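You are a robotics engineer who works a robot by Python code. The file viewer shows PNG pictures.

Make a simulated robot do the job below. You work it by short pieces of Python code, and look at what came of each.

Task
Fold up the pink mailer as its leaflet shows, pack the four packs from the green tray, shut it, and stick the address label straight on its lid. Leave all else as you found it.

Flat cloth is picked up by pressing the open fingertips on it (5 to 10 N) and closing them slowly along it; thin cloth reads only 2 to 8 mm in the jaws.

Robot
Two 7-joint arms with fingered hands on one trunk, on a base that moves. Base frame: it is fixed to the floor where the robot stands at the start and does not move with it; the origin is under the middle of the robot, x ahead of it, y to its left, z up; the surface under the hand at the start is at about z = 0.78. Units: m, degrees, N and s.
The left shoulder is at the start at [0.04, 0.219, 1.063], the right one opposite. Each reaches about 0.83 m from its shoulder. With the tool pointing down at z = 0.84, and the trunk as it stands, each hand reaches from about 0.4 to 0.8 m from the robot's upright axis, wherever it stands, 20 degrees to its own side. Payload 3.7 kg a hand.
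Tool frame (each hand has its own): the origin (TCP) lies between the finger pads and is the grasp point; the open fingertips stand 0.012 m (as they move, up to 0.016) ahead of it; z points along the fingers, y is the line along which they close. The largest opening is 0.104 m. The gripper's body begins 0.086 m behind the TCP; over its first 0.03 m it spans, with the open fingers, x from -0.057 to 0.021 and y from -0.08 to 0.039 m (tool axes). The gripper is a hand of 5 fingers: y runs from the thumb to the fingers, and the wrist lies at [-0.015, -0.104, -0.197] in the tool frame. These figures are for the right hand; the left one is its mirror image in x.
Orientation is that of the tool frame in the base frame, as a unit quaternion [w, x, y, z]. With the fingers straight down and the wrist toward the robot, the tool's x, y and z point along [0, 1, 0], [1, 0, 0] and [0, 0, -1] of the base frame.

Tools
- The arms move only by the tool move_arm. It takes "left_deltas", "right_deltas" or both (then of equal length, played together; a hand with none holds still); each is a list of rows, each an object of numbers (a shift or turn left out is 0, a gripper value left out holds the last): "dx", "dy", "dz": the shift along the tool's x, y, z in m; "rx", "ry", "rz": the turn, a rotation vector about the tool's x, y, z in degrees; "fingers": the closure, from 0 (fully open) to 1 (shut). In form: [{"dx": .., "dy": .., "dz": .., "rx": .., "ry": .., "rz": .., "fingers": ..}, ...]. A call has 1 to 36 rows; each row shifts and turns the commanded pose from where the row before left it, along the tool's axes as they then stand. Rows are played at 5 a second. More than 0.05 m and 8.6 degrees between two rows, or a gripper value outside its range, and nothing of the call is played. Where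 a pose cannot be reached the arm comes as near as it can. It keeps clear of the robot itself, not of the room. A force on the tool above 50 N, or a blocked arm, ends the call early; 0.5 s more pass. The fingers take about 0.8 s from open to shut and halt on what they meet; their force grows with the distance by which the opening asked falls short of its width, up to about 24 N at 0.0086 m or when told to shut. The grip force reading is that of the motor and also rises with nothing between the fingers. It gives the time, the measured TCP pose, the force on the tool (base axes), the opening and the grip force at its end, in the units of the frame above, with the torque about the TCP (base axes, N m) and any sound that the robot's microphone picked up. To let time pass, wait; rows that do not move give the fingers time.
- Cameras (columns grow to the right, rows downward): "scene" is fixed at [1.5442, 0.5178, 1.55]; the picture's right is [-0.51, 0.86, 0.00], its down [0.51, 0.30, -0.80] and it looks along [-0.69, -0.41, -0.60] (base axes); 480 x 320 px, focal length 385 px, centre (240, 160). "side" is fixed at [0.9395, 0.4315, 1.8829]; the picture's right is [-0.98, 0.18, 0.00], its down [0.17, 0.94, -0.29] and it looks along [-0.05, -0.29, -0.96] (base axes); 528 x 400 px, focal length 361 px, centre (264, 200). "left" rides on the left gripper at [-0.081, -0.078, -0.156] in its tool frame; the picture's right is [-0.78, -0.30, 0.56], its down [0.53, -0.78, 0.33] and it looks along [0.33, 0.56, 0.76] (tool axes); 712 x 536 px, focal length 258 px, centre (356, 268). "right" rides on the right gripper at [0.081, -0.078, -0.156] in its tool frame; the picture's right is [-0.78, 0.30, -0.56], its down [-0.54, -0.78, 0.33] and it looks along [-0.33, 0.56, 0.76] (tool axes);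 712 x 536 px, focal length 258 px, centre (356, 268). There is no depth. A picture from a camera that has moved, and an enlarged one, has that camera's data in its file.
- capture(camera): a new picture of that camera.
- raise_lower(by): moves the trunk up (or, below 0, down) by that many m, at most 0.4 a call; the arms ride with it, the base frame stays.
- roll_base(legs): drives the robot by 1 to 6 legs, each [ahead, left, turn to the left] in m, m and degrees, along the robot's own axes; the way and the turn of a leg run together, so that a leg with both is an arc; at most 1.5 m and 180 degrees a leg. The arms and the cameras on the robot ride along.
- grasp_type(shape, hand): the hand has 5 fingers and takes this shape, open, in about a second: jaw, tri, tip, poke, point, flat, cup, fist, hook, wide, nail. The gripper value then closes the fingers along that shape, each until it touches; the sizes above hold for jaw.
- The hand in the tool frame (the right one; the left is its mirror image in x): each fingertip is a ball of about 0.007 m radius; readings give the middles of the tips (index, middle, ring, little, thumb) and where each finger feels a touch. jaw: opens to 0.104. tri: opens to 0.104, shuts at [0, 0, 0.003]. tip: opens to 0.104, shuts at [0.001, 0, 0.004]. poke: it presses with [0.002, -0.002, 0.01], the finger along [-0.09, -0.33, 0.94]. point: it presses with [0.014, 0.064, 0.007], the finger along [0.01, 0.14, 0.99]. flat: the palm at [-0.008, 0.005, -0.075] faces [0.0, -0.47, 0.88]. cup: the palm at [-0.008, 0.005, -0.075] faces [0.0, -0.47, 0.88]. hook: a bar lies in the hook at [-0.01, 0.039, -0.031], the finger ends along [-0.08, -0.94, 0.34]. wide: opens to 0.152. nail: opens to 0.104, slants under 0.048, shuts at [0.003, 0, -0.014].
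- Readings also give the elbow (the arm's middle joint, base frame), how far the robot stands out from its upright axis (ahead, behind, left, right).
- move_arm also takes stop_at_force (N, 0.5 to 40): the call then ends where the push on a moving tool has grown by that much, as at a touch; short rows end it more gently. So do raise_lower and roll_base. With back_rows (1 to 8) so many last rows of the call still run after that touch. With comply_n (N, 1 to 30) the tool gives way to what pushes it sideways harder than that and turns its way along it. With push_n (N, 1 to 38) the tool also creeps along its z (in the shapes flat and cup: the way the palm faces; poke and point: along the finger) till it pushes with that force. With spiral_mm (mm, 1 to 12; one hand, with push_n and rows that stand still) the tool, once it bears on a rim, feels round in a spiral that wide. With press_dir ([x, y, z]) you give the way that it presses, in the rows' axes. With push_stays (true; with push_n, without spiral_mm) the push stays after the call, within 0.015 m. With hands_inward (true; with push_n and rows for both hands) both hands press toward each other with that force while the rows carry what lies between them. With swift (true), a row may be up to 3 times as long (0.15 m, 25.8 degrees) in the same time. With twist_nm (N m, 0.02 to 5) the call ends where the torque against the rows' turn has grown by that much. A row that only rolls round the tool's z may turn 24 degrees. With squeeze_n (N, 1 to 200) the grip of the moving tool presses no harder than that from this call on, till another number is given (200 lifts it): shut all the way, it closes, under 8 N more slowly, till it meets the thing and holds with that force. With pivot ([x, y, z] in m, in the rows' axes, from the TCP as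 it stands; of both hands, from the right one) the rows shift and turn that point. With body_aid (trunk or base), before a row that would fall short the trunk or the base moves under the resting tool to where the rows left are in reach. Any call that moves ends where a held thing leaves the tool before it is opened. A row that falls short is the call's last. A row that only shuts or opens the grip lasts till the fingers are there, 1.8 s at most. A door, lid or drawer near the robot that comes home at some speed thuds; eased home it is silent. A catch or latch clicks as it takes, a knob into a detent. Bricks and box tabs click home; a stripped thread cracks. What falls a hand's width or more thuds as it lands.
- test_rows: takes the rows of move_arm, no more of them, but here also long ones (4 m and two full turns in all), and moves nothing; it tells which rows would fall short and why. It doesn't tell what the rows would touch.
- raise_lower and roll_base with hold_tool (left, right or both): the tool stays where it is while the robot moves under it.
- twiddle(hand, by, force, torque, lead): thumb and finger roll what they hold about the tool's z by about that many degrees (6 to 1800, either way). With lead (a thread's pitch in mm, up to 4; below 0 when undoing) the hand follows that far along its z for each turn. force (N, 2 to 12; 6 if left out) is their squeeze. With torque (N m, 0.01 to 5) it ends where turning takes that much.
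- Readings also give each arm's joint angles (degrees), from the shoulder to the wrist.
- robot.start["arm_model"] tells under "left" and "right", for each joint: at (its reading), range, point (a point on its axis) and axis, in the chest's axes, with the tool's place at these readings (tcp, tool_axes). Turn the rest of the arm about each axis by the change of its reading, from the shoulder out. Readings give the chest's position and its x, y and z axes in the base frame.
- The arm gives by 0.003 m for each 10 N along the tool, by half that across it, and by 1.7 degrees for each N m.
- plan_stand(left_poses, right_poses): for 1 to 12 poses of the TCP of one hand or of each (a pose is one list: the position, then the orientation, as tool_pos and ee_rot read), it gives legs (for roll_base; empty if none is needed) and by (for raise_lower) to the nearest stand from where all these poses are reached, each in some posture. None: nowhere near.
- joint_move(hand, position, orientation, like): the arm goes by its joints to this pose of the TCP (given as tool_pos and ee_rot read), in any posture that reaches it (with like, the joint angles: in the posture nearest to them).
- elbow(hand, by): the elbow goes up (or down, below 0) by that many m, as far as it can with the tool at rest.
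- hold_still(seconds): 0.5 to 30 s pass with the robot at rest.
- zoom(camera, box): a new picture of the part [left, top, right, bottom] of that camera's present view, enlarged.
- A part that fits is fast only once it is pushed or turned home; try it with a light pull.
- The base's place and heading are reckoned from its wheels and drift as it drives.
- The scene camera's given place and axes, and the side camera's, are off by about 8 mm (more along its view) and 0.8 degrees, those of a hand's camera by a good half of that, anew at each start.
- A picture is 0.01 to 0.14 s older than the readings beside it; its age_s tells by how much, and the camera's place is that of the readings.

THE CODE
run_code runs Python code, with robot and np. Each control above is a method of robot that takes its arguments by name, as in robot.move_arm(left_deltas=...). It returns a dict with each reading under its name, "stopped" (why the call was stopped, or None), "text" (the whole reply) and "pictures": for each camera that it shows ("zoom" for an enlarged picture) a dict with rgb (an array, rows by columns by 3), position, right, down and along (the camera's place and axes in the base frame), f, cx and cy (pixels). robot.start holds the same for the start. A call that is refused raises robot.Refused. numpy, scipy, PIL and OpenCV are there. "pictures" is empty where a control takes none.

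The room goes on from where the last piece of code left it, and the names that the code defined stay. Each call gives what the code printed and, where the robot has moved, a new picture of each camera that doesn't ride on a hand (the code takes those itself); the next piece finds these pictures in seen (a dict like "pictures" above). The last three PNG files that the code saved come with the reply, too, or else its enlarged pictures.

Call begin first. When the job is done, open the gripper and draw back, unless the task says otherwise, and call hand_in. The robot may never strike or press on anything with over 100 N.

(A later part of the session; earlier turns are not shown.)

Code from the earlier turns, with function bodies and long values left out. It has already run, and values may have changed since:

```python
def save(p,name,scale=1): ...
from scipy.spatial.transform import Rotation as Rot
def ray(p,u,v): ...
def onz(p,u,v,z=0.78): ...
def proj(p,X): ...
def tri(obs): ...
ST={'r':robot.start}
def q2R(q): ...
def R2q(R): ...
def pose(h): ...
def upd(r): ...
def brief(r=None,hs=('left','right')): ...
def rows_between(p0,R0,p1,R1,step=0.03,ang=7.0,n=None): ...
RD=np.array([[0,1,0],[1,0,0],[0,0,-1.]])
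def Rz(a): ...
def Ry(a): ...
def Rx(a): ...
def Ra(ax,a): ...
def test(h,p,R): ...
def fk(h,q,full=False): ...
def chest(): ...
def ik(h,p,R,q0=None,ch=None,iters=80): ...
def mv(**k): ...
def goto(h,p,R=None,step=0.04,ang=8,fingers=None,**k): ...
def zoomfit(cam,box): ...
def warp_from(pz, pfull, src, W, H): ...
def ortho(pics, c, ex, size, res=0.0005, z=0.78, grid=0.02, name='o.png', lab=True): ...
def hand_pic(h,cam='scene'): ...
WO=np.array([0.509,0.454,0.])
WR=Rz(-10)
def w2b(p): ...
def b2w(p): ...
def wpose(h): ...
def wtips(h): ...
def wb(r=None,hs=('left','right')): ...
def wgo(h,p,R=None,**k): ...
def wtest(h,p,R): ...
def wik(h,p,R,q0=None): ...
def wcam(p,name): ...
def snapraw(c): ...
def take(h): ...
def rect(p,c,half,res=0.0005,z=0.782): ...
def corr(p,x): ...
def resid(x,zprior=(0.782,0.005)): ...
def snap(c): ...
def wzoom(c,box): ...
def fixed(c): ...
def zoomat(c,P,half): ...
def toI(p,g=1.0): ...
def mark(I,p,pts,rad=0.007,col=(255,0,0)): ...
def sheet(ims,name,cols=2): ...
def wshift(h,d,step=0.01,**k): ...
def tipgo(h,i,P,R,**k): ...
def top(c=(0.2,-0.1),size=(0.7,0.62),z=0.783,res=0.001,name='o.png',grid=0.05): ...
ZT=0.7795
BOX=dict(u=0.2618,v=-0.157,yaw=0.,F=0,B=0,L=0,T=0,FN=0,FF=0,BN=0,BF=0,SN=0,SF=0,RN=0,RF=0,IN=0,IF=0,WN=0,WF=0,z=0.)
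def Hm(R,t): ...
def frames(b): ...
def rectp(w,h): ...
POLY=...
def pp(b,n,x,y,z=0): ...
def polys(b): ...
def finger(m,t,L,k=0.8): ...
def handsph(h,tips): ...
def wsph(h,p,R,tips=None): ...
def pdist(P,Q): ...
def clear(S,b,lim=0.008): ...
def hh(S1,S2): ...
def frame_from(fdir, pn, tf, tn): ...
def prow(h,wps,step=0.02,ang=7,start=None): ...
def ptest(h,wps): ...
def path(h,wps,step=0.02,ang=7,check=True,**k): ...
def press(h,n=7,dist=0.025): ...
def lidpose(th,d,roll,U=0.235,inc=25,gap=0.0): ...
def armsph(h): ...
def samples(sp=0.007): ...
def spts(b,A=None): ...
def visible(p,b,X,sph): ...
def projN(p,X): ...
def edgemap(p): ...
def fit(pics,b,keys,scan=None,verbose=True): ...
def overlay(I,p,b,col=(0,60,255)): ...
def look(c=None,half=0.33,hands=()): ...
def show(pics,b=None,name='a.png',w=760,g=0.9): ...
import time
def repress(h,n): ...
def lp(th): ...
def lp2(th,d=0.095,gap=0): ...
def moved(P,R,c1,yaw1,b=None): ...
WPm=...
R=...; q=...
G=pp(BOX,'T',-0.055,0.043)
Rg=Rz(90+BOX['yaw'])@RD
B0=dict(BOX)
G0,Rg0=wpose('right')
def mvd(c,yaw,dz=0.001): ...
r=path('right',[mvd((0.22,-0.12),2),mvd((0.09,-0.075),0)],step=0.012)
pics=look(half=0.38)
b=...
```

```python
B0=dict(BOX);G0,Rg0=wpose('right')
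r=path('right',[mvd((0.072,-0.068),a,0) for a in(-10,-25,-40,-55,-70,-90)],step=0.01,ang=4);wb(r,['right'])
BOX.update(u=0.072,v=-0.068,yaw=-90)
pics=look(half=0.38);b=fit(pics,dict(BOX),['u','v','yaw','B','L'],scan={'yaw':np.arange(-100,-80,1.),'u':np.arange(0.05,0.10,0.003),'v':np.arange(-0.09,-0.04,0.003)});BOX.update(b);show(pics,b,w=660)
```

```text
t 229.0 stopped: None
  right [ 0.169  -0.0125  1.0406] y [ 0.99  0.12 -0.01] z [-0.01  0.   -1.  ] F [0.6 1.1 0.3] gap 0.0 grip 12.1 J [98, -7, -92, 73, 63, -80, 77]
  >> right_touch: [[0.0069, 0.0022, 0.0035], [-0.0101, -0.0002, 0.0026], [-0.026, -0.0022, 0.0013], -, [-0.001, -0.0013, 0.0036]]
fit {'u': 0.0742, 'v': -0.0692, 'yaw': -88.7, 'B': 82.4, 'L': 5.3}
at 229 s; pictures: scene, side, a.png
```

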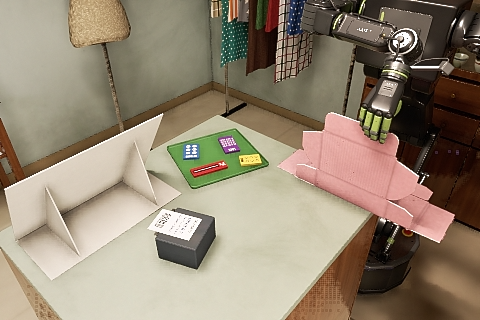

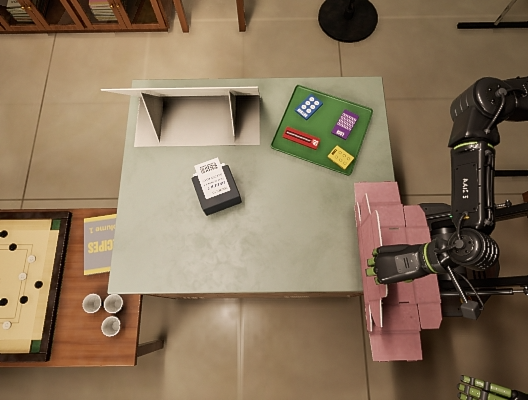

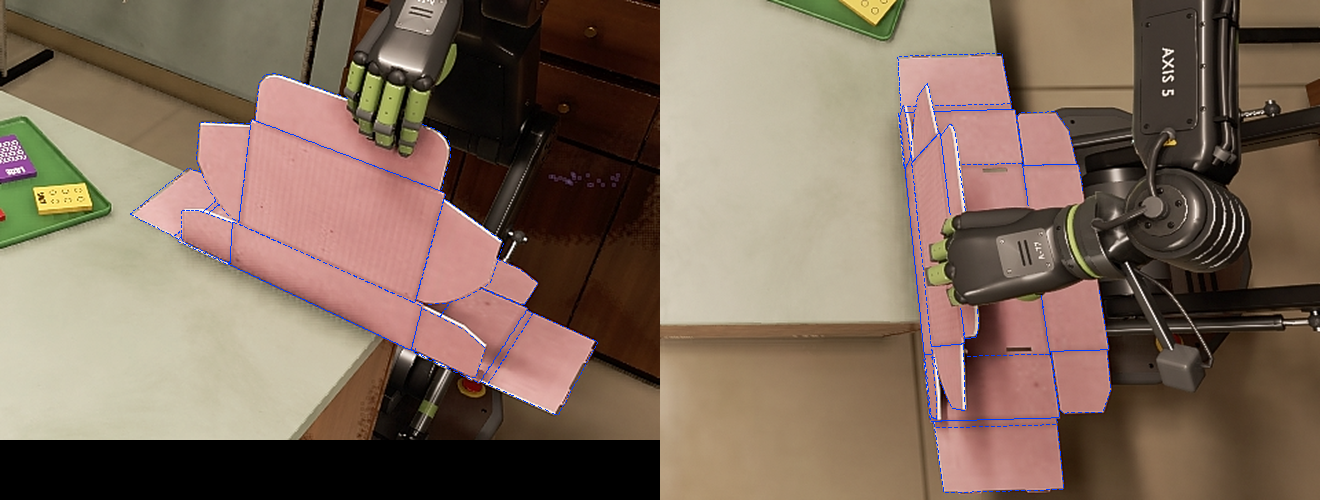

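```python
B0=dict(BOX);G0,Rg0=wpose('right')
r=path('right',[mvd((0.067,-0.101),-90.5,-0.001)],step=0.008,ang=4)
mv(right_deltas=[{'fingers':0.85},{},{'fingers':0.5},{}],squeeze_n=200)
wshift('right',[0,0,0.055],step=0.02)
p,R=wpose('right');path('right',[([0.03,-0.2,1.10],Rz(20)@Ry(-15)@RD),([0.03,-0.33,1.02],Rz(25)@Ry(-15)@RD)],step=0.04)
WO0,WR0=WO.copy(),WR.copy()
def wcam(p,name):
    o,Q=(WO0,WR0) if name in('side','scene') else (WO,WR)
    q=dict(p);q['position']=Q.T@(np.array(p['position'])-o)
    for k in('right','down','along'): q[k]=Q.T@np.array(p[k])
    q['name']=name;return q
r=upd(robot.roll_base(legs=[[-0.10,0.068,0]]));r=upd(robot.raise_lower(by=-0.07));print(r['robot x, y, heading'],b2w(r['chest position']),r['stands out'])
print(path('left',[([-0.03,0.14,0.93],Rz(-30)@Ry(-15)@RD)],step=0.04) is None,path('right',[([-0.03,-0.33,0.93],Rz(30)@Ry(-15)@RD)],step=0.04) is None);wb()
BOX.update(u=0.067,v=-0.101,yaw=-90)
pics=look(half=0.38,hands=('left','right'));b=fit(pics[:2],dict(BOX),['u','v','yaw','B','L','T']);BOX.update(b)
b2=fit(pics[2:],dict(BOX),['u','v','yaw']);show(pics,b,w=660)
```

```text
NOT RUN right hand would fall short: row 6, 7, 8, 9 (row 6: joint 4 at its end (1 is at the shoulder); short by 0.008 m and 0.0 degrees; the last pose is in reach with the trunk moved by -0.15 m; with body_aid the robot looks for a place from which the rows are in reach)
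[0.0495, 0.4325, -10.0] [-0.449  -0.0984  1.1295] [0.581, 0.365, 0.536, 0.272]
False False
t 244.9 stopped: None
  left [-0.0295  0.1382  0.9268] y [ 0.84 -0.48  0.26] z [ 0.23 -0.13 -0.96] F [ 0.4 -0.5  0.1] gap 0.0951 grip 0.1 J [11, 70, -11, 133, 61, -54, 18]
  right [-0.0292 -0.3305  0.9309] y [0.84 0.49 0.26] z [ 0.22  0.13 -0.97] F [ 0.5 -0.3  0.3] gap 0.0514 grip 0.1 J [88, 83, -96, 134, 56, -37, 36]
fit {'u': 0.0687, 'v': -0.1006, 'yaw': -91.1, 'B': 82.4, 'L': 5.4, 'T': -1.0}
fit {'u': 0.0711, 'v': -0.1002, 'yaw': -91.2}
at 245 s; pictures: scene, side, a.png
```

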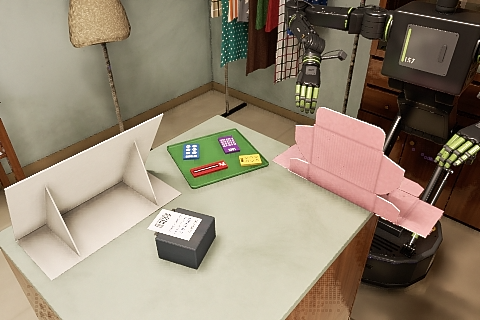

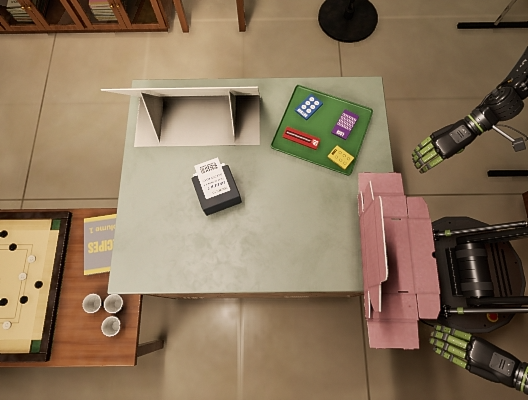

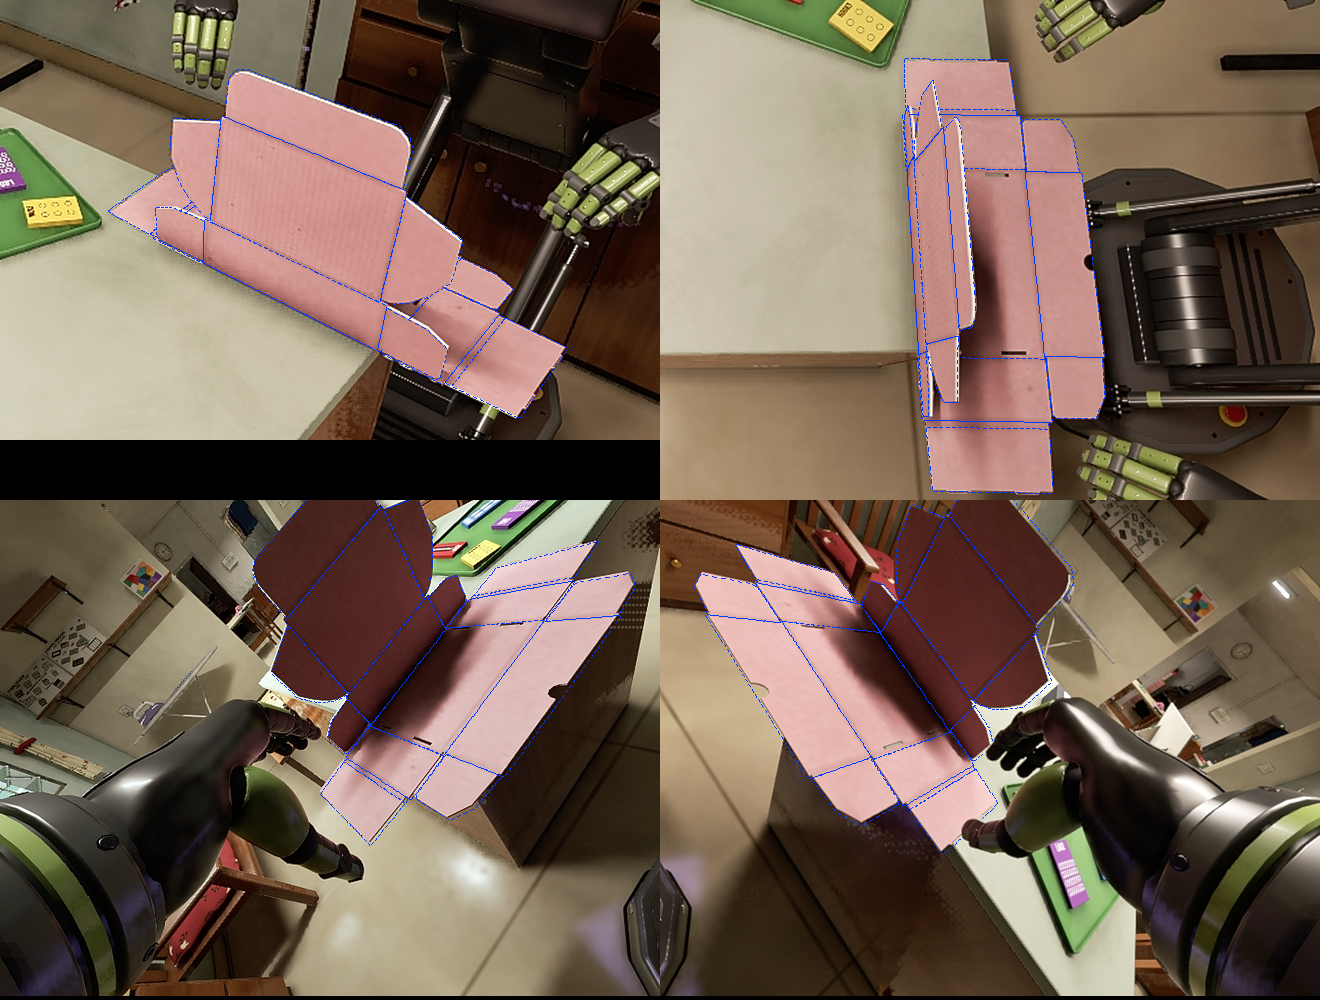

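```python
WO=WO+WR@np.array([0.0024,0.0003,0])
def path(h,wps,step=0.02,ang=7,check=True,**k):
    if check:
        t=ptest(h,wps)
        if 'short' in t: raise RuntimeError('NOT RUN '+t)
    rows=prow(h,wps,step,ang)
    for i in range(0,len(rows),36):
        r=mv(**{h+'_deltas':rows[i:i+36]},**k)
        if r['stopped']: print('STOP',r['stopped'][:150]);break
    return r
upd(robot.grasp_type(shape='point',hand='left'));mv(left_deltas=[{'fingers':0},{},{}])
TPL=np.array(ST['r']['left_fingertips']);print(TPL.tolist())
def pushpose(h,b,panel,x,y,R,tips=None,i=0,gap=0.0,side=-1):
    # fingertip i touches the panel's outer (side=-1) or inner (+1) face at panel coordinates x,y
    tips=np.array(ST['r'][h+'_fingertips'] if tips is None else tips);rad=0.0085 if i==4 else 0.007
    return pp(b,panel,x,y,side*(rad+0.0015+gap))-R@tips[i],R
def aim(h,D,dors):
    # D: direction wrist->index tip ; dors: where the back of the hand faces
    return frame_from(D,dors,[0,0.656,0.755],[0,0.755,-0.656])
def check(h,seq,tips=None,other=None,q=None,lim=0.008):
    for (p,R),b,lab in seq:
        q,e,ea,el=wik(h,p,R,q);S=wsph(h,p,R,tips)
        print(lab,q.round().astype(int).tolist(),'IKERR %.3f %.0f'%(e,ea) if e>0.002 or ea>1 else '',clear(S,b,lim),hh(S,other) if other is not None else '')
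def fpose(th,x=0.03,y=0.058,gap=0):
    b=dict(BOX,F=th);f=frames(b)['F'];n=f[:3,2];a=-f[:3,0]
    inc=np.radians(np.interp(th,[0,60,137],[28,40,45]));D=a*np.cos(inc)+n*np.sin(inc)
    lag=np.interp(th,[0,60,137],[25,0,-45]);dors=Ra(f[:3,0],lag)@n
    return pushpose('left',b,'F',x,y,aim('left',D,dors),TPL,gap=gap)
print(frames(BOX)['F'][:3,:3].round(2))
JO=[[0.0056, 0.059, 0.0034], [-0.0107, 0.0588, 0.0042], [-0.0281, 0.0592, 0.0015], [-0.0431, 0.0558, -0.0192], [0.0001, -0.0601, 0.003]]
Rh=Rx(-2)@Rz(84)@RD
def holdp(d,V): return np.array([BOX['u']-0.075+d,V,ZT+0.010])-Rh@np.array(JO[1])
for d,th in((0.05,80),(0.098,137)): print(wik('right',holdp(d,-0.09),Rh)[:2],clear(wsph('right',holdp(d,-0.09),Rh,JO),dict(BOX,F=th),0.015))
check('left',[(fpose(t),dict(BOX,F=t),t) for t in(-10,0,20,40,60,80,100,120,137)],TPL,wsph('right',holdp(0.098,-0.09),Rh,JO))
```

```text
[[-0.0146, 0.0638, -0.0005], [0.0103, -0.0072, -0.0568], [0.0258, -0.0091, -0.0629], [0.0374, -0.0098, -0.0664], [-0.0185, 0.0299, -0.0268]]
[[ 0.02 -1.    0.  ]
 [ 1.    0.02  0.  ]
 [ 0.    0.    1.  ]]
(array([ 64.3857,  31.5921, -76.9398,  86.8948,  88.4333, -58.4114, -36.7837]), np.float64(8.886119947416683e-17)) ['base:index:1', 'base:middle:0', 'base:ring:3', 'base:thumb:4', 'SF:thumb:7', 'table:middle:3']
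(array([ 65.1365,  25.1467, -73.2465,  72.3349,  91.361 , -62.2048, -46.1783]), np.float64(1.4946834900704541e-16)) ['base:index:1', 'base:middle:0', 'base:ring:3', 'base:thumb:4', 'F:thumb:14', 'SF:thumb:7', 'table:middle:3']
-10 [31, 6, -12, 19, 118, -110, -110] IKERR 0.027 2 ['F:index:0', 'table:palm:-8'] palm-index:116
0 [29, 4, 0, 19, 108, -111, -101] IKERR 0.012 1 ['F:index:-0', 'table:palm:2'] palm-index:122
20 [16, 4, -2, 39, 121, -100, -83]  ['F:index:0'] index-index:126
40 [2, 2, 1, 64, 122, -85, -65]  ['F:index:0'] index-index:117
60 [-9, 1, 1, 84, 118, -68, -50]  ['F:index:-0'] index-index:103
80 [-13, 8, -4, 100, 106, -50, -33]  ['F:index:0'] index-index:86
100 [-9, 22, -15, 110, 86, -35, -1]  ['F:index:-0'] index-index:67
120 [2, 30, -21, 114, 66, -42, 32]  ['F:index:-0'] index-index:49
137 [15, 35, -28, 111, 66, -53, 43]  ['F:index:-0'] index-index:36
at 250 s; pictures: scene, side
```

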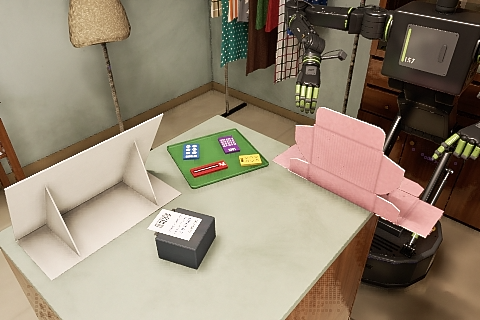

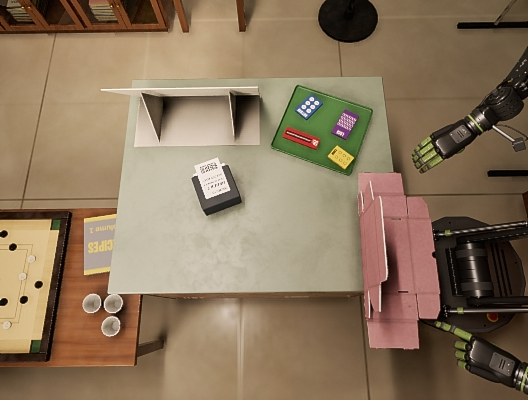

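```python
def dirv(az,el): az,el=np.radians([az,el]);return np.array([np.cos(el)*np.cos(az),np.cos(el)*np.sin(az),np.sin(el)])
def fpose(th,x=0.02,y=0.059,gap=0):
    b=dict(BOX,F=th);f=frames(b)['F'];n=f[:3,2];T=[-10,0,40,80,137]
    D=dirv(np.interp(th,T,[-45,-45,-48,-50,-55]),np.interp(th,T,[20,20,8,-10,-42]))
    lag=np.interp(th,T,[20,15,-5,-25,-55]);dors=Ra(f[:3,0],lag)@n
    return pushpose('left',b,'F',x,y,aim('left',D,dors),TPL,gap=gap)
check('left',[(fpose(t),dict(BOX,F=max(t,0)),t) for t in(-14,0,20,40,60,80,100,120,137)],TPL,wsph('right',holdp(0.098,-0.09),Rh,JO),lim=0.012)
p,R=fpose(-14);pre=[(p+[-0.07,0.13,0.10],R),(p+[-0.06,0.04,0],R),(p,R)]
print(ptest('left',pre));print(ptest('left',pre+[fpose(t) for t in (40,80,137)]))
```

```text
-14 [2, 30, -52, 76, 19, 50, 9]  [] index-index:127
0 [2, 31, -53, 80, 21, 49, 15]  ['F:index:-0'] index-index:128
20 [2, 38, -54, 91, 25, 37, 21]  ['F:index:0'] index-index:125
40 [4, 43, -55, 100, 29, 27, 29]  ['F:index:0'] index-index:116
60 [7, 48, -54, 110, 36, 11, 35]  ['F:index:-0'] index-index:101
80 [12, 51, -53, 115, 43, -4, 41]  ['F:index:0'] index-index:83
100 [21, 51, -52, 118, 51, -22, 46]  ['F:index:0'] index-index:63
120 [30, 48, -51, 117, 57, -40, 50]  ['F:index:-0'] index-index:44
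137 [38, 44, -54, 113, 61, -53, 55]  ['F:index:-0'] index-index:30
every row is in reach
every row is in reach
at 250 s; pictures: scene, side
```

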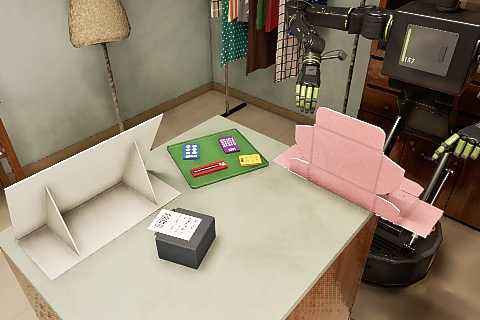

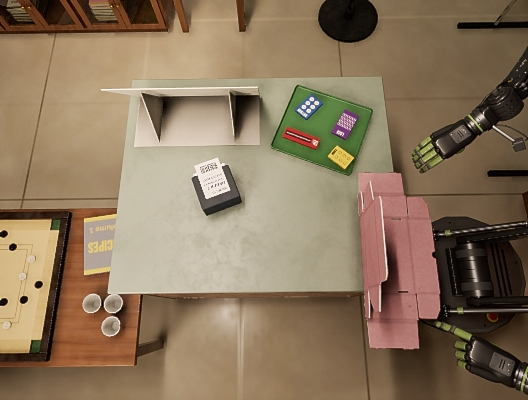

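```python
def sweep(h,wps,b=None,tips=None,lim=0.008,start=None):
    p0,R0=start or wpose(h);o='left' if h=='right' else 'right';SO=armsph(o);worst={};mh=(999,'')
    for k,w in enumerate(wps):
        rv=Rot.from_matrix(R0.T@w[1]).as_rotvec();n=max(2,int(np.linalg.norm(np.array(w[0])-p0)/0.012),int(np.linalg.norm(rv)/0.08))
        for s in np.linspace(0,1,n+1)[1:]:
            S=wsph(h,p0+(np.array(w[0])-p0)*s,R0@Rot.from_rotvec(rv*s).as_matrix(),tips)
            for c in clear(S,b or BOX,lim):
                a,d=c.rsplit(':',1)
                if a not in worst or float(d)<worst[a][0]: worst[a]=(float(d),k)
            t=hh(S,SO);d=float(t.rsplit(':',1)[1])
            if d<mh[0]: mh=(d,t)
        p0,R0=np.array(w[0],float),w[1]
    return worst,mh[1]
def safe(h,wps,lim=0.006,b=None,allow=(),**k):
    w,m=sweep(h,wps,b=b,lim=lim);w={a:v for a,v in w.items() if not any(x in a for x in allow)}
    if w or float(m.rsplit(':',1)[1])<8: raise RuntimeError(f'UNSAFE {h} {w} {m}')
    k.setdefault('step',0.035);k.setdefault('ang',8);return path(h,wps,**k)
mv(right_deltas=[{'fingers':0.0},{},{}])
ph=holdp(0.052,-0.085)
safe('right',[(ph+[-0.02,-0.05,0.13],Rh),(ph+[0,0,0.06],Rh),(ph+[0,0,0.014],Rh)])
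r=press('right',13);wb(r,['right'])
p,R=fpose(-14,x=0.03);safe('left',[(p+[-0.09,0.13,0.10],R),(p+[-0.07,0.04,0],R),(p,R)])
r=path('left',[fpose(t,x=0.03) for t in(0,10,20,30,40,50,60,70,80)],step=0.005,ang=4,stop_at_force=20);wb(r)
pics=look(half=0.3,hands=('left','right'));b=fit(pics,dict(BOX,F=78),['u','v','yaw','F'],scan={'F':np.arange(40,95,3)});BOX.update(b);show(pics,b,w=560)
```

```text
t 261.5 stopped: None
  right [ 0.0298 -0.1403  0.7949] y [ 0.1   0.99 -0.01] z [ 0.01 -0.01 -1.  ] F [-1.8 -3.2 13.2] gap 0.0989 grip 0.1 J [80, 32, -99, 87, 104, -44, -39]
  >> right_touch: [-, [-0.0078, 0.0611, 0.0116], -, -, -]
t 270.9 stopped: None
  left [-0.0749 -0.0445  0.7982] y [ 0.87 -0.23  0.43] z [ 0.08 -0.8  -0.6 ] F [-4.1  1.3 -3. ] gap 0.0 grip 0.0 J [13, 54, -53, 116, 36, -2, 49]
  right [ 0.0314 -0.1397  0.794 ] y [ 0.11  0.99 -0.  ] z [ 0.01 -0.01 -1.  ] F [ 1.  -0.  12.6] gap 0.0988 grip 0.0 J [80, 32, -99, 87, 104, -43, -39]
  >> left_touch: [[-0.0111, 0.0696, -0.0046], -, -, -, -]
  >> right_touch: [-, [-0.0075, 0.0617, 0.0109], -, -, -]
fit {'u': 0.0707, 'v': -0.0991, 'yaw': -91.7, 'F': 78.0}
at 271 s; pictures: scene, side, a.png
```

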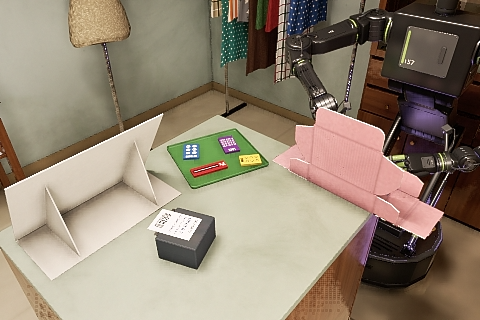

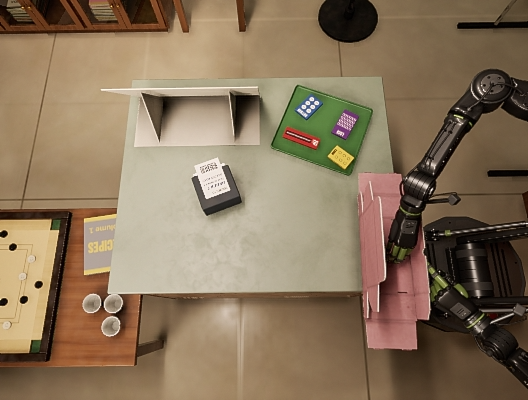

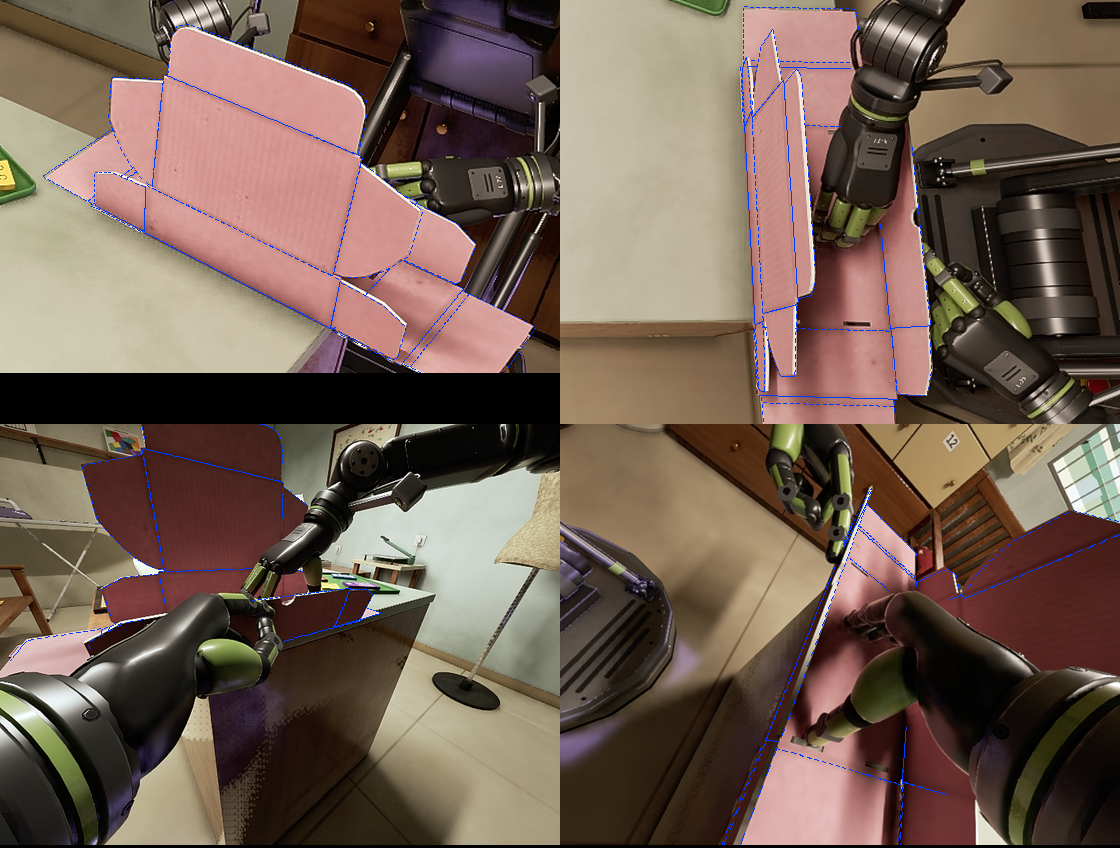

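```python
path('left',[fpose(t,x=0.03) for t in(65,50,35)],step=0.01)
wshift('right',[0,0,0.008],step=0.004);wshift('right',[0,0,0.012])
BOX['F']=50
ph=holdp(0.098,-0.085)
safe('right',[(ph+[0,0,0.014],Rh)],lim=0.003)
r=press('right',14);wb(r,['right'])
r=path('left',[fpose(t,x=0.03) for t in(50,65,80,95,110,120,130,138)],step=0.005,ang=4,stop_at_force=20);wb(r)
pics=look(half=0.3,hands=('left','right'));b=fit(pics,dict(BOX,F=135),['u','v','yaw','F'],scan={'F':np.arange(110,145,3)});BOX.update(b);show(pics[1:2]+pics[3:],b,'b.png',w=560)
r=path('left',[fpose(t,x=0.03) for t in(120,100,85,70,55)],step=0.012);wb(r)
pics=look(half=0.3,hands=('left','right'));b=fit(pics,dict(BOX,F=88),['u','v','yaw','F','B','L'],scan={'F':np.arange(70,105,2)});BOX.update(b);show(pics[1:2]+pics[3:],b,w=560)
```

```text
t 279.2 stopped: None
  right [ 0.0773 -0.1428  0.7948] y [ 0.1   0.99 -0.  ] z [ 0.01 -0.   -1.  ] F [-1.1 -3.1 14.2] gap 0.0986 grip 0.0 J [78, 27, -96, 73, 110, -49, -50]
  >> right_touch: [-, [-0.0078, 0.0611, 0.0108], -, -, -]
t 284.7 stopped: None
  left [-0.0261 -0.0427  0.8289] y [ 0.96 -0.26 -0.14] z [-0.27 -0.59 -0.76] F [-5.7 -0.1  2.1] gap 0.0961 grip 0.1 J [50, 50, -67, 113, 67, -45, 58]
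  right [ 0.0804 -0.1413  0.7934] y [0.11 0.99 0.  ] z [ 0.01  0.   -1.  ] F [ 0.5 -1.7 14.6] gap 0.0991 grip 0.1 J [78, 27, -95, 73, 111, -49, -49]
  >> left_touch: [[-0.0104, 0.0678, 0.0058], -, -, -, -]
  >> right_touch: [-, [-0.0084, 0.0618, 0.0112], -, -, -]
fit {'u': 0.0727, 'v': -0.097, 'yaw': -92.3, 'F': 134.4}
t 287.1 stopped: None
  left [-0.075  -0.0407  0.7725] y [ 0.74 -0.21  0.64] z [ 0.23 -0.81 -0.54] F [0.1 0.  0. ] gap 0.0 grip 0.2 J [5, 49, -50, 109, 26, 14, 43]
  right [ 0.0804 -0.141   0.7935] y [0.11 0.99 0.01] z [ 0.01  0.   -1.  ] F [ 1.  -2.2 14.7] gap 0.0991 grip 0.0 J [78, 27, -95, 73, 111, -49, -50]
  >> right_touch: [-, [-0.0084, 0.0618, 0.0125], -, -, -]
fit {'u': 0.0744, 'v': -0.0974, 'yaw': -92.3, 'F': 88.6, 'B': 87.0, 'L': -1.0}
at 287 s; pictures: scene, side, b.png, a.png
```

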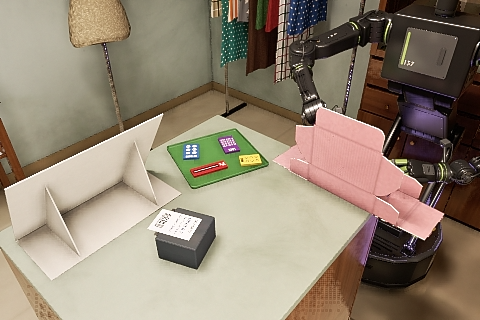

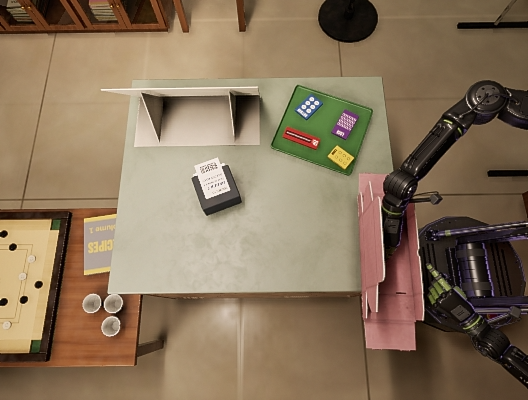

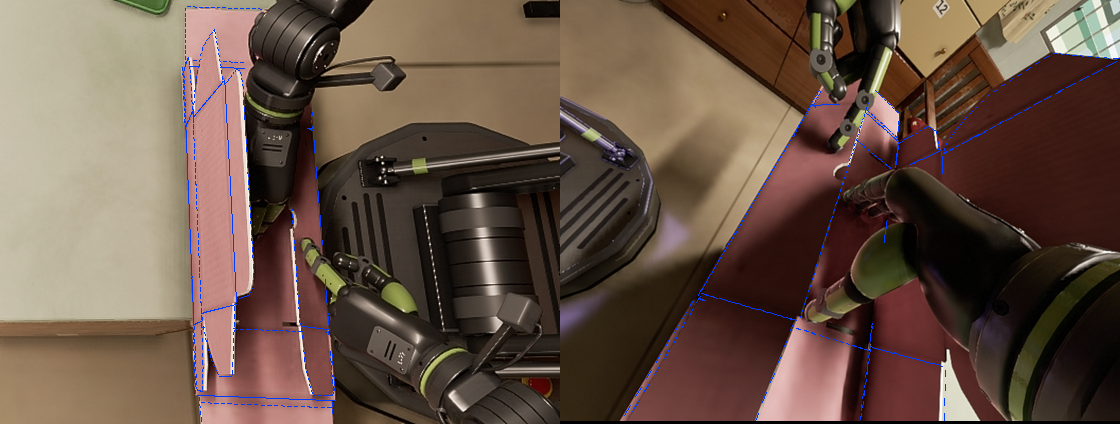

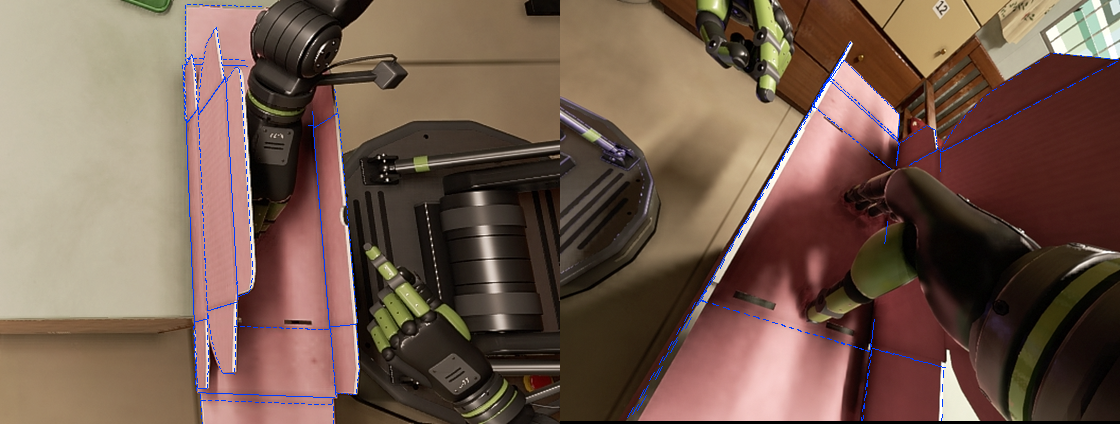

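```python
def shoulder(h):
    cp,cR=chest();return b2w(cp+cR@np.array([0.038,0.219 if h=='left' else -0.219,0]))
def orient_set(h,azs,els,rolls):
    out=[];lab=[]
    for a in azs:
        for e in els:
            D=dirv(a,e);up=dirv(a,e+90)
            for r_ in rolls: out.append(aim(h,D,Ra(D,-r_ if h=='left' else r_)@up));lab.append((a,e,r_))
    return np.array(out),np.array(lab)   # roll>0: supinated (thumb goes up)
OBST=[]  # extra spheres
def plan(h,pts,tips,i=0,other=None,azs=None,els=range(-85,26,10),rolls=range(-45,121,15),want=0.016,maxturn=19,pref=None,tablez=ZT):
    sg=-1 if h=='left' else 1
    Rs,lab=orient_set(h,azs if azs is not None else [sg*a for a in range(-30,131,10)],els,rolls)
    S0_=handsph(h,tips);tip=np.array(tips[i]);rel=S0_[:,:3]-tip;rad=S0_[:,3];dist=np.linalg.norm(rel,axis=1)
    need=np.minimum(want,np.maximum(0,dist-0.004)*0.30)
    REL=np.einsum('nij,kj->nki',Rs,rel);sh=shoulder(h);wr=Rs@(np.array([-.015*sg,-.105,-.197])-tip);ax=Rs@np.array([0,.6,.8]);costs=[]
    for P,b in pts:
        X=REL+P;f=frames(b);dm=np.full(X.shape[:2],1.0)
        for n,PL_ in POLY.items():
            Q=(X.reshape(-1,3)-f[n][:3,3])@f[n][:3,:3];m=(abs(Q[:,2])<0.07)&(Q[:,0]>PL_[:,0].min()-.07)&(Q[:,0]<PL_[:,0].max()+.07)&(Q[:,1]>PL_[:,1].min()-.07)&(Q[:,1]<PL_[:,1].max()+.07)
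            d=np.ones(len(Q))
            if m.any(): d[m]=pdist(PL_,Q[m])
            dm=np.minimum(dm,d.reshape(dm.shape)-0.0015)
        dm=np.minimum(dm,np.sqrt(np.maximum(0.015-X[...,0],0)**2+np.maximum(X[...,1]-0.012,0)**2+np.maximum(X[...,2]-tablez,0)**2))
        if other is not None:
            from scipy.spatial import cKDTree
            for rr in np.unique(np.ceil(other[:,3]/0.005)):
                o=other[np.ceil(other[:,3]/0.005)==rr];dm=np.minimum(dm,cKDTree(o[:,:3]).query(X.reshape(-1,3),distance_upper_bound=0.15)[0].reshape(dm.shape)-rr*0.005-0.004)
        viol=np.maximum(0,need+rad-dm).max(1)*1000
        w=P+wr;L=np.linalg.norm(w-sh,axis=1);an=np.degrees(np.arccos(((w-sh)*ax).sum(1)/L))
        c=viol**2+(np.maximum(0,L-0.565)*500)**2+(np.maximum(0,0.27-L)*500)**2+(np.maximum(0,an-70)/4)**2+(an/70)**2+((lab[:,2]-20)/70)**2
        c+=(np.maximum(0,(sh[0]+0.16)-w[:,0])*300)**2
        if pref is not None: c=c+pref(lab)
        costs.append(c)
    qv=Rot.from_matrix(Rs).as_quat();A=np.degrees(2*np.arccos(np.clip(abs(qv@qv.T),0,1))).astype(np.float32);T=np.where(A<=maxturn,(A/14)**2,1e6).astype(np.float32)
    acc=costs[0];bk=[]
    for c in costs[1:]:
        M=acc[None,:]+T;j=M.argmin(1);bk.append(j);acc=M[np.arange(len(j)),j]+c
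    k=int(acc.argmin());seq=[k]
    for j in bk[::-1]: k=int(j[k]);seq.append(k)
    seq=seq[::-1];print('plan',[tuple(int(x) for x in lab[k]) for k in seq],'cost',[round(float(c[k]),1) for c,k in zip(costs,seq)])
    return [(P-Rs[k]@tip,Rs[k]) for (P,b),k in zip(pts,seq)]
def arc(b,key,angs,x,y,side=-1,rad=0.007,b0=None):
    out=[]
    for a in angs:
        bb=dict(b,**{key:a});yy=y(a) if callable(y) else y;P=pp(bb,key,x,yy,side*(rad+0.0015))
        out.append((P,dict(b,**{key:(max(a,b[key]) if side<0 else min(a,b[key]))})))
    return out
BOX.update(u=0.0735,B=86.5,L=0,T=0)
ANG=[-15,0,15,30,45,60,75,90,105,120,137]
t0=time.time()
PFN=plan('left',arc(BOX,'FN',ANG,-0.045,0.054),TPL,other=armsph('right'))
check('left',[(w,dict(BOX,FN=max(a,0)),a) for w,a in zip(PFN,ANG)],TPL,armsph('right'),lim=0.012)
PBN=plan('left',arc(dict(BOX,FN=90),'BN',ANG,0.042,0.056),TPL,other=armsph('right'))
check('left',[(w,dict(BOX,FN=90,BN=max(a,0)),a) for w,a in zip(PBN,ANG)],TPL,armsph('right'),lim=0.012);print(time.time()-t0)
```

```text
plan [(-20, -25, 0), (-20, -25, 0), (-20, -25, 0), (-20, -25, 0), (-20, -25, 0), (-20, -25, -15), (-30, -25, -15), (-40, -25, -15), (-50, -25, -15), (-60, -25, -15), (-70, -25, -15)] cost [0.4, 0.3, 0.3, 0.3, 0.2, 0.4, 0.5, 0.7, 0.9, 1.1, 3.5]
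-15 [-16, 53, -16, 135, 10, -40, 37]  [] index-index:172
0 [-11, 56, -20, 133, 10, -40, 41]  ['FN:index:-0'] index-index:168
15 [-6, 57, -24, 131, 10, -40, 43]  ['FN:index:-0'] index-index:162
30 [0, 57, -28, 129, 11, -40, 43]  ['FN:index:-0'] index-index:153
45 [4, 55, -31, 127, 11, -41, 43]  ['FN:index:0'] index-middle:141
60 [12, 56, -38, 126, 9, -44, 33]  ['FN:index:0'] index-middle:128
75 [21, 60, -45, 120, 23, -33, 22]  ['FN:index:0'] index-middle:114
90 [34, 62, -57, 114, 44, -23, 3]  ['FN:index:-0'] index-middle:100
105 [46, 62, -68, 107, 81, -18, -32]  ['FN:index:0'] index-middle:87
120 [35, 53, -49, 99, 98, -35, -60]  ['FN:index:0'] index-middle:76
137 [31, 43, -35, 92, 98, -54, -71]  ['FN:index:0'] index-index:69
plan [(-60, -65, 75), (-60, -75, 60), (-60, -65, 60), (-60, -55, 60), (-50, -55, 45), (-50, -55, 45), (-50, -55, 45), (-50, -55, 45), (-50, -65, 45), (-30, -65, 30), (-30, -65, 30)] cost [8.4, 17.2, 9.8, 3.0, 1.2, 1.0, 1.0, 1.0, 1.1, 0.8, 0.8]
-15 [72, 35, -70, 61, 90, -75, 35]  ['BN:thumb:10'] index-little:148
0 [78, 31, -77, 57, 88, -82, 24]  ['BN:index:-0'] index-little:149
15 [71, 39, -70, 69, 90, -74, 24]  ['BN:index:-0'] index-middle:145
30 [61, 45, -61, 77, 92, -68, 21]  ['BN:index:-0'] index-middle:138
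45 [59, 49, -62, 88, 83, -63, 25]  ['BN:index:-0'] index-middle:129
60 [59, 49, -62, 91, 82, -63, 28]  ['BN:index:-0'] index-middle:118
75 [58, 49, -63, 94, 80, -63, 31]  ['BN:index:0'] index-middle:105
90 [59, 48, -63, 96, 78, -63, 34]  ['BN:index:-0'] index-middle:91
105 [69, 42, -73, 91, 79, -72, 40]  ['BN:index:0'] index-middle:76
120 [73, 40, -78, 97, 69, -72, 56]  ['BN:index:0'] index-middle:62
137 [74, 37, -79, 95, 69, -72, 57]  ['BN:index:0'] index-middle:48
31.748941898345947
at 287 s; pictures: none, as the robot has not moved
```

```python
p,R=PFN[0]
safe('left',[(p+[-0.03,-0.02,0.0],R),(p,R)])
r=path('left',PFN[1:],step=0.006,ang=4,stop_at_force=12);wb(r)
pics=look(half=0.3,hands=('left','right'));b=fit(pics,dict(BOX,FN=135),['FN','F'],scan={'FN':np.arange(100,150,3)})
r=path('left',PFN[-2:3:-1],step=0.015);wb(r,['left'])
pics=look(half=0.3,hands=('left','right'));b=fit(pics,dict(BOX,FN=88),['u','v','yaw','F','FN'],scan={'FN':np.arange(60,110,2)});BOX.update(b);show(pics[1:2]+pics[3:],b,w=560)
```

```text
t 296.2 stopped: None
  left [0.0512 0.0461 0.8039] y [ 0.13 -0.91  0.39] z [ 0.31 -0.33 -0.89] F [ 0.6  0.8 -1. ] gap 0.096 grip 0.1 J [42, 51, -54, 93, 111, -42, -75]
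  right [ 0.079  -0.1409  0.7949] y [0.11 0.99 0.01] z [ 0.01  0.   -1.  ] F [-0.5 -1.6 14.9] gap 0.1039 grip 0.0 J [78, 27, -95, 73, 111, -49, -50]
  >> left_touch: [[-0.0179, 0.0674, 0.0013], -, -, -, -]
  >> right_touch: [-, [-0.0088, 0.0617, 0.0121], -, -, -]
fit {'FN': 130.2, 'F': 87.5}
t 299.3 stopped: None
  left [-0.0133  0.0956  0.8011] y [ 0.86 -0.32  0.41] z [ 0.38 -0.14 -0.91] F [-0.3  0.6 -0.5] gap 0.096 grip 0.0 J [2, 53, -27, 128, 13, -42, 38]
  >> right_touch: [-, [-0.0079, 0.0616, 0.01], -, -, -]
fit {'u': 0.0741, 'v': -0.0976, 'yaw': -92.3, 'F': 85.0, 'FN': 86.5}
at 299 s; pictures: scene, side, a.png
```

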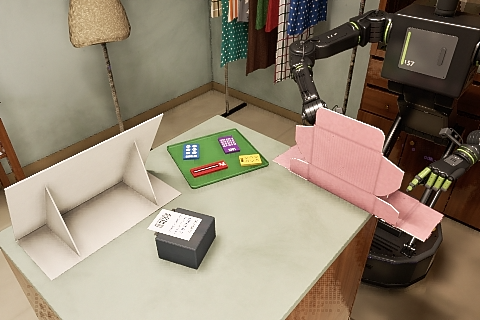

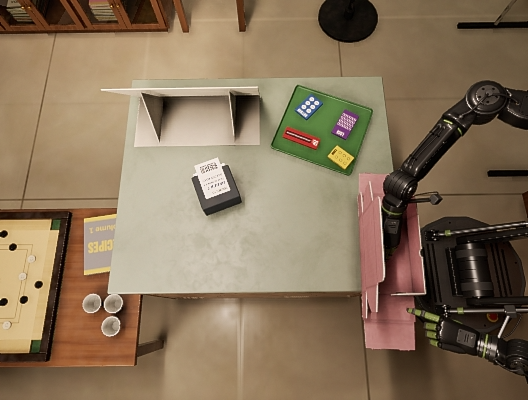

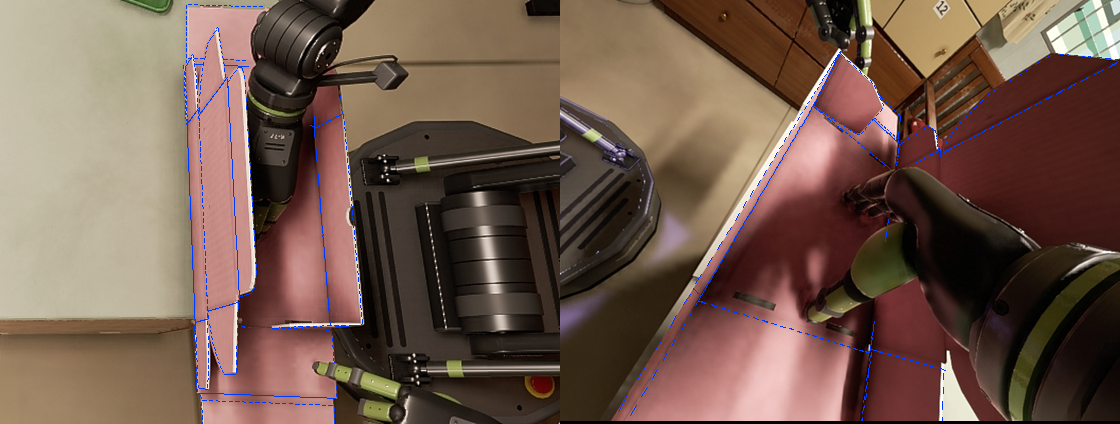

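```python
def retarget(pl,angs0,b,key,angs,x,y,tips,i=0,side=-1):
    from scipy.spatial.transform import Slerp
    sl=Slerp(angs0,Rot.from_matrix([w[1] for w in pl]));out=[]
    for (P,_),a in zip(arc(b,key,angs,x,y,side),angs):
        R=sl(np.clip(a,angs0[0],angs0[-1])).as_matrix();out.append((P-R@np.array(tips[i]),R))
    return out
BOX['F']=86.5
W1=retarget(PFN,ANG,BOX,'FN',[60,75,90,105,120,135,144],-0.045,0.054,TPL)
path('left',W1,step=0.008,ang=5,stop_at_force=12);r=path('left',W1[-2::-1],step=0.015)
BOX['FN']=91
W2=retarget(PBN,ANG,BOX,'BN',[-15,0,15,30,45,60,75,90,105,120,135,144],0.042,0.056,TPL)
p,R=W2[0];p1,R1=wpose('left')
safe('left',[(p1+[0.0,0.08,0.03],R1),(np.array([0.10,0.20,0.86]),R),(p+[0.01,0.08,0.02],R),(p,R)])
r=path('left',W2[1:],step=0.006,ang=4,stop_at_force=12);wb(r)
pics=look(half=0.3,hands=('left','right'));b=fit(pics,dict(BOX,BN=138),['BN','B'],scan={'BN':np.arange(100,150,3)})
r=path('left',W2[-2:3:-1],step=0.015);wb(r,['left'])
pics=look(half=0.3,hands=('left','right'));b=fit(pics,dict(BOX,BN=88),['u','v','yaw','F','FN','B','BN','L'],scan={'BN':np.arange(60,110,2)});BOX.update(b);show(pics,b,w=560)
```

```text
t 320.4 stopped: None
  left [ 0.0542 -0.0047  0.8439] y [ 0.94 -0.11 -0.31] z [-0.33 -0.19 -0.93] F [-2.1  1.8  1.3] gap 0.096 grip 0.1 J [57, 31, -55, 95, 56, -86, 50]
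  right [ 0.0789 -0.141   0.7948] y [0.11 0.99 0.  ] z [ 0.01  0.   -1.  ] F [ 0.5 -1.9 13.8] gap 0.1039 grip 0.0 J [78, 27, -95, 73, 111, -48, -50]
  >> left_touch: [[-0.0179, 0.0678, -0.0026], -, -, -, -]
  >> right_touch: [-, [-0.0082, 0.062, 0.0106], -, -, -]
fit {'BN': 137.6, 'B': 80.0}
t 322.6 stopped: None
  left [0.0684 0.0896 0.8333] y [ 0.93 -0.29 -0.24] z [-0.33 -0.34 -0.88] F [ 0.4 -0.4 -0.4] gap 0.0 grip 0.0 J [49, 43, -44, 88, 74, -73, 22]
  >> right_touch: [-, [-0.008, 0.0611, 0.0106], -, -, -]
fit {'u': 0.0733, 'v': -0.0979, 'yaw': -92.4, 'F': 83.4, 'FN': 93.3, 'B': 76.4, 'BN': 95.6, 'L': 12.1}
at 323 s; pictures: scene, side, a.png
```

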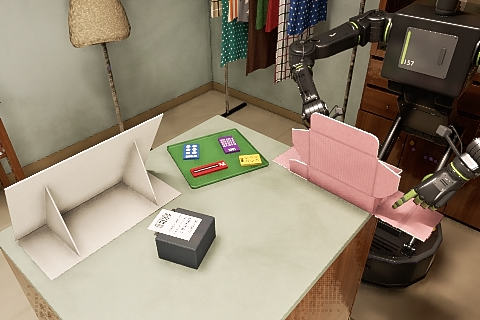

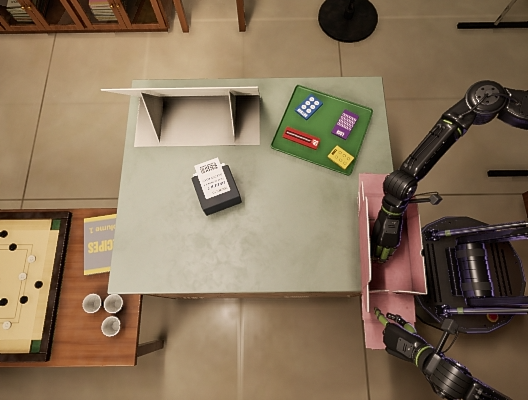

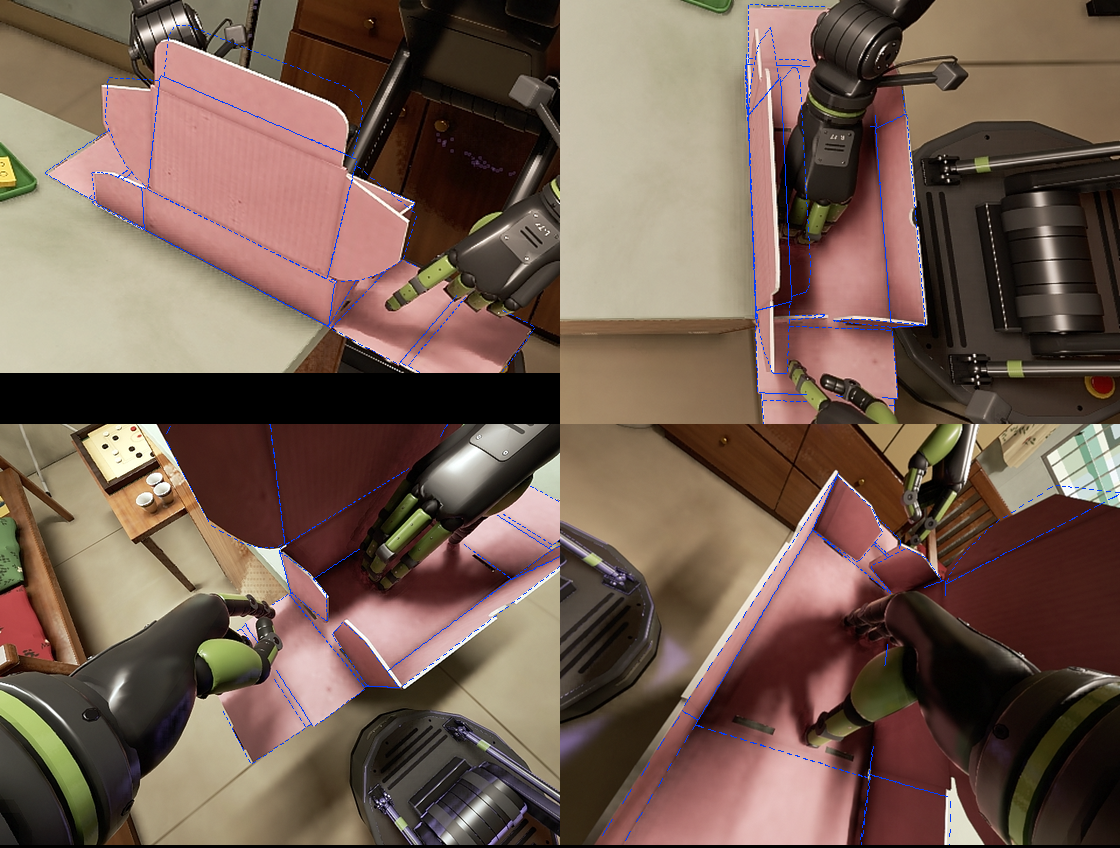

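```python
b=fit(pics,dict(BOX,L=0,B=78),['B','L','T'],scan={'B':np.arange(70,90,1.)});BOX.update(b)
def mirror(w,b=None):
    b=b or BOX;n=Rz(b['yaw'])[:,0];M=np.eye(3)-2*np.outer(n,n);c=np.array([b['u'],b['v'],0])
    return (c+M@(np.array(w[0])-c),M@w[1]@np.diag([-1,1,1.]))
p,R=wpose('left');safe('left',[(p+[-0.04,0.10,0.06],R)])
upd(robot.grasp_type(shape='jaw',hand='left'));mv(left_deltas=[{'fingers':0.5},{},{}])
wshift('right',[0,0,0.01],step=0.005)
p,R=wpose('right');safe('right',[(p+[-0.015,0,0.02],R),(p+[-0.02,-0.05,0.10],R),([0.0,-0.36,0.92],Rz(40)@Ry(-15)@RD)],lim=0.003)
upd(robot.grasp_type(shape='point',hand='right'));mv(right_deltas=[{'fingers':0},{},{}]);TPR=np.array(ST['r']['right_fingertips'])
RhL=Rz(-86)@RD;phL=np.array([0.066,-0.062,ZT+0.014])
safe('left',[(phL+[0,0.08,0.12],RhL),(phL+[0,0,0.11],RhL),(phL+[0,0,0.014],RhL)])
r=press('left',10);wb(r)
pics=look(half=0.3,hands=('left','right'));b=fit(pics,dict(BOX),['u','v','yaw','F','FN','B','BN','L']);BOX.update(b);show(pics,b,w=560)
```

```text
fit {'B': 77.1, 'L': 5.1, 'T': -5.5}
t 338.9 stopped: None
  left [ 0.0687 -0.0614  0.795 ] y [ 0.07 -1.    0.01] z [ 0.01 -0.01 -1.  ] F [-1.1  1.  11.5] gap 0.0514 grip 0.0 J [54, 21, -54, 74, 79, -73, -49]
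  right [ 0.0012 -0.3613  0.9223] y [0.74 0.63 0.25] z [ 0.19  0.16 -0.97] F [-0.4  0.2  0.3] gap 0.0001 grip 0.1 J [89, 82, -96, 119, 90, -32, -5]
  >> left_touch: [[-0.01, 0.0342, 0.0121], [0.0077, 0.0319, 0.012], -, -, [-0.0043, -0.038, 0.012]]
fit {'u': 0.0743, 'v': -0.0977, 'yaw': -92.4, 'F': 81.9, 'FN': 95.9, 'B': 78.1, 'BN': 94.3, 'L': 4.0}
at 339 s; pictures: scene, side, a.png
```

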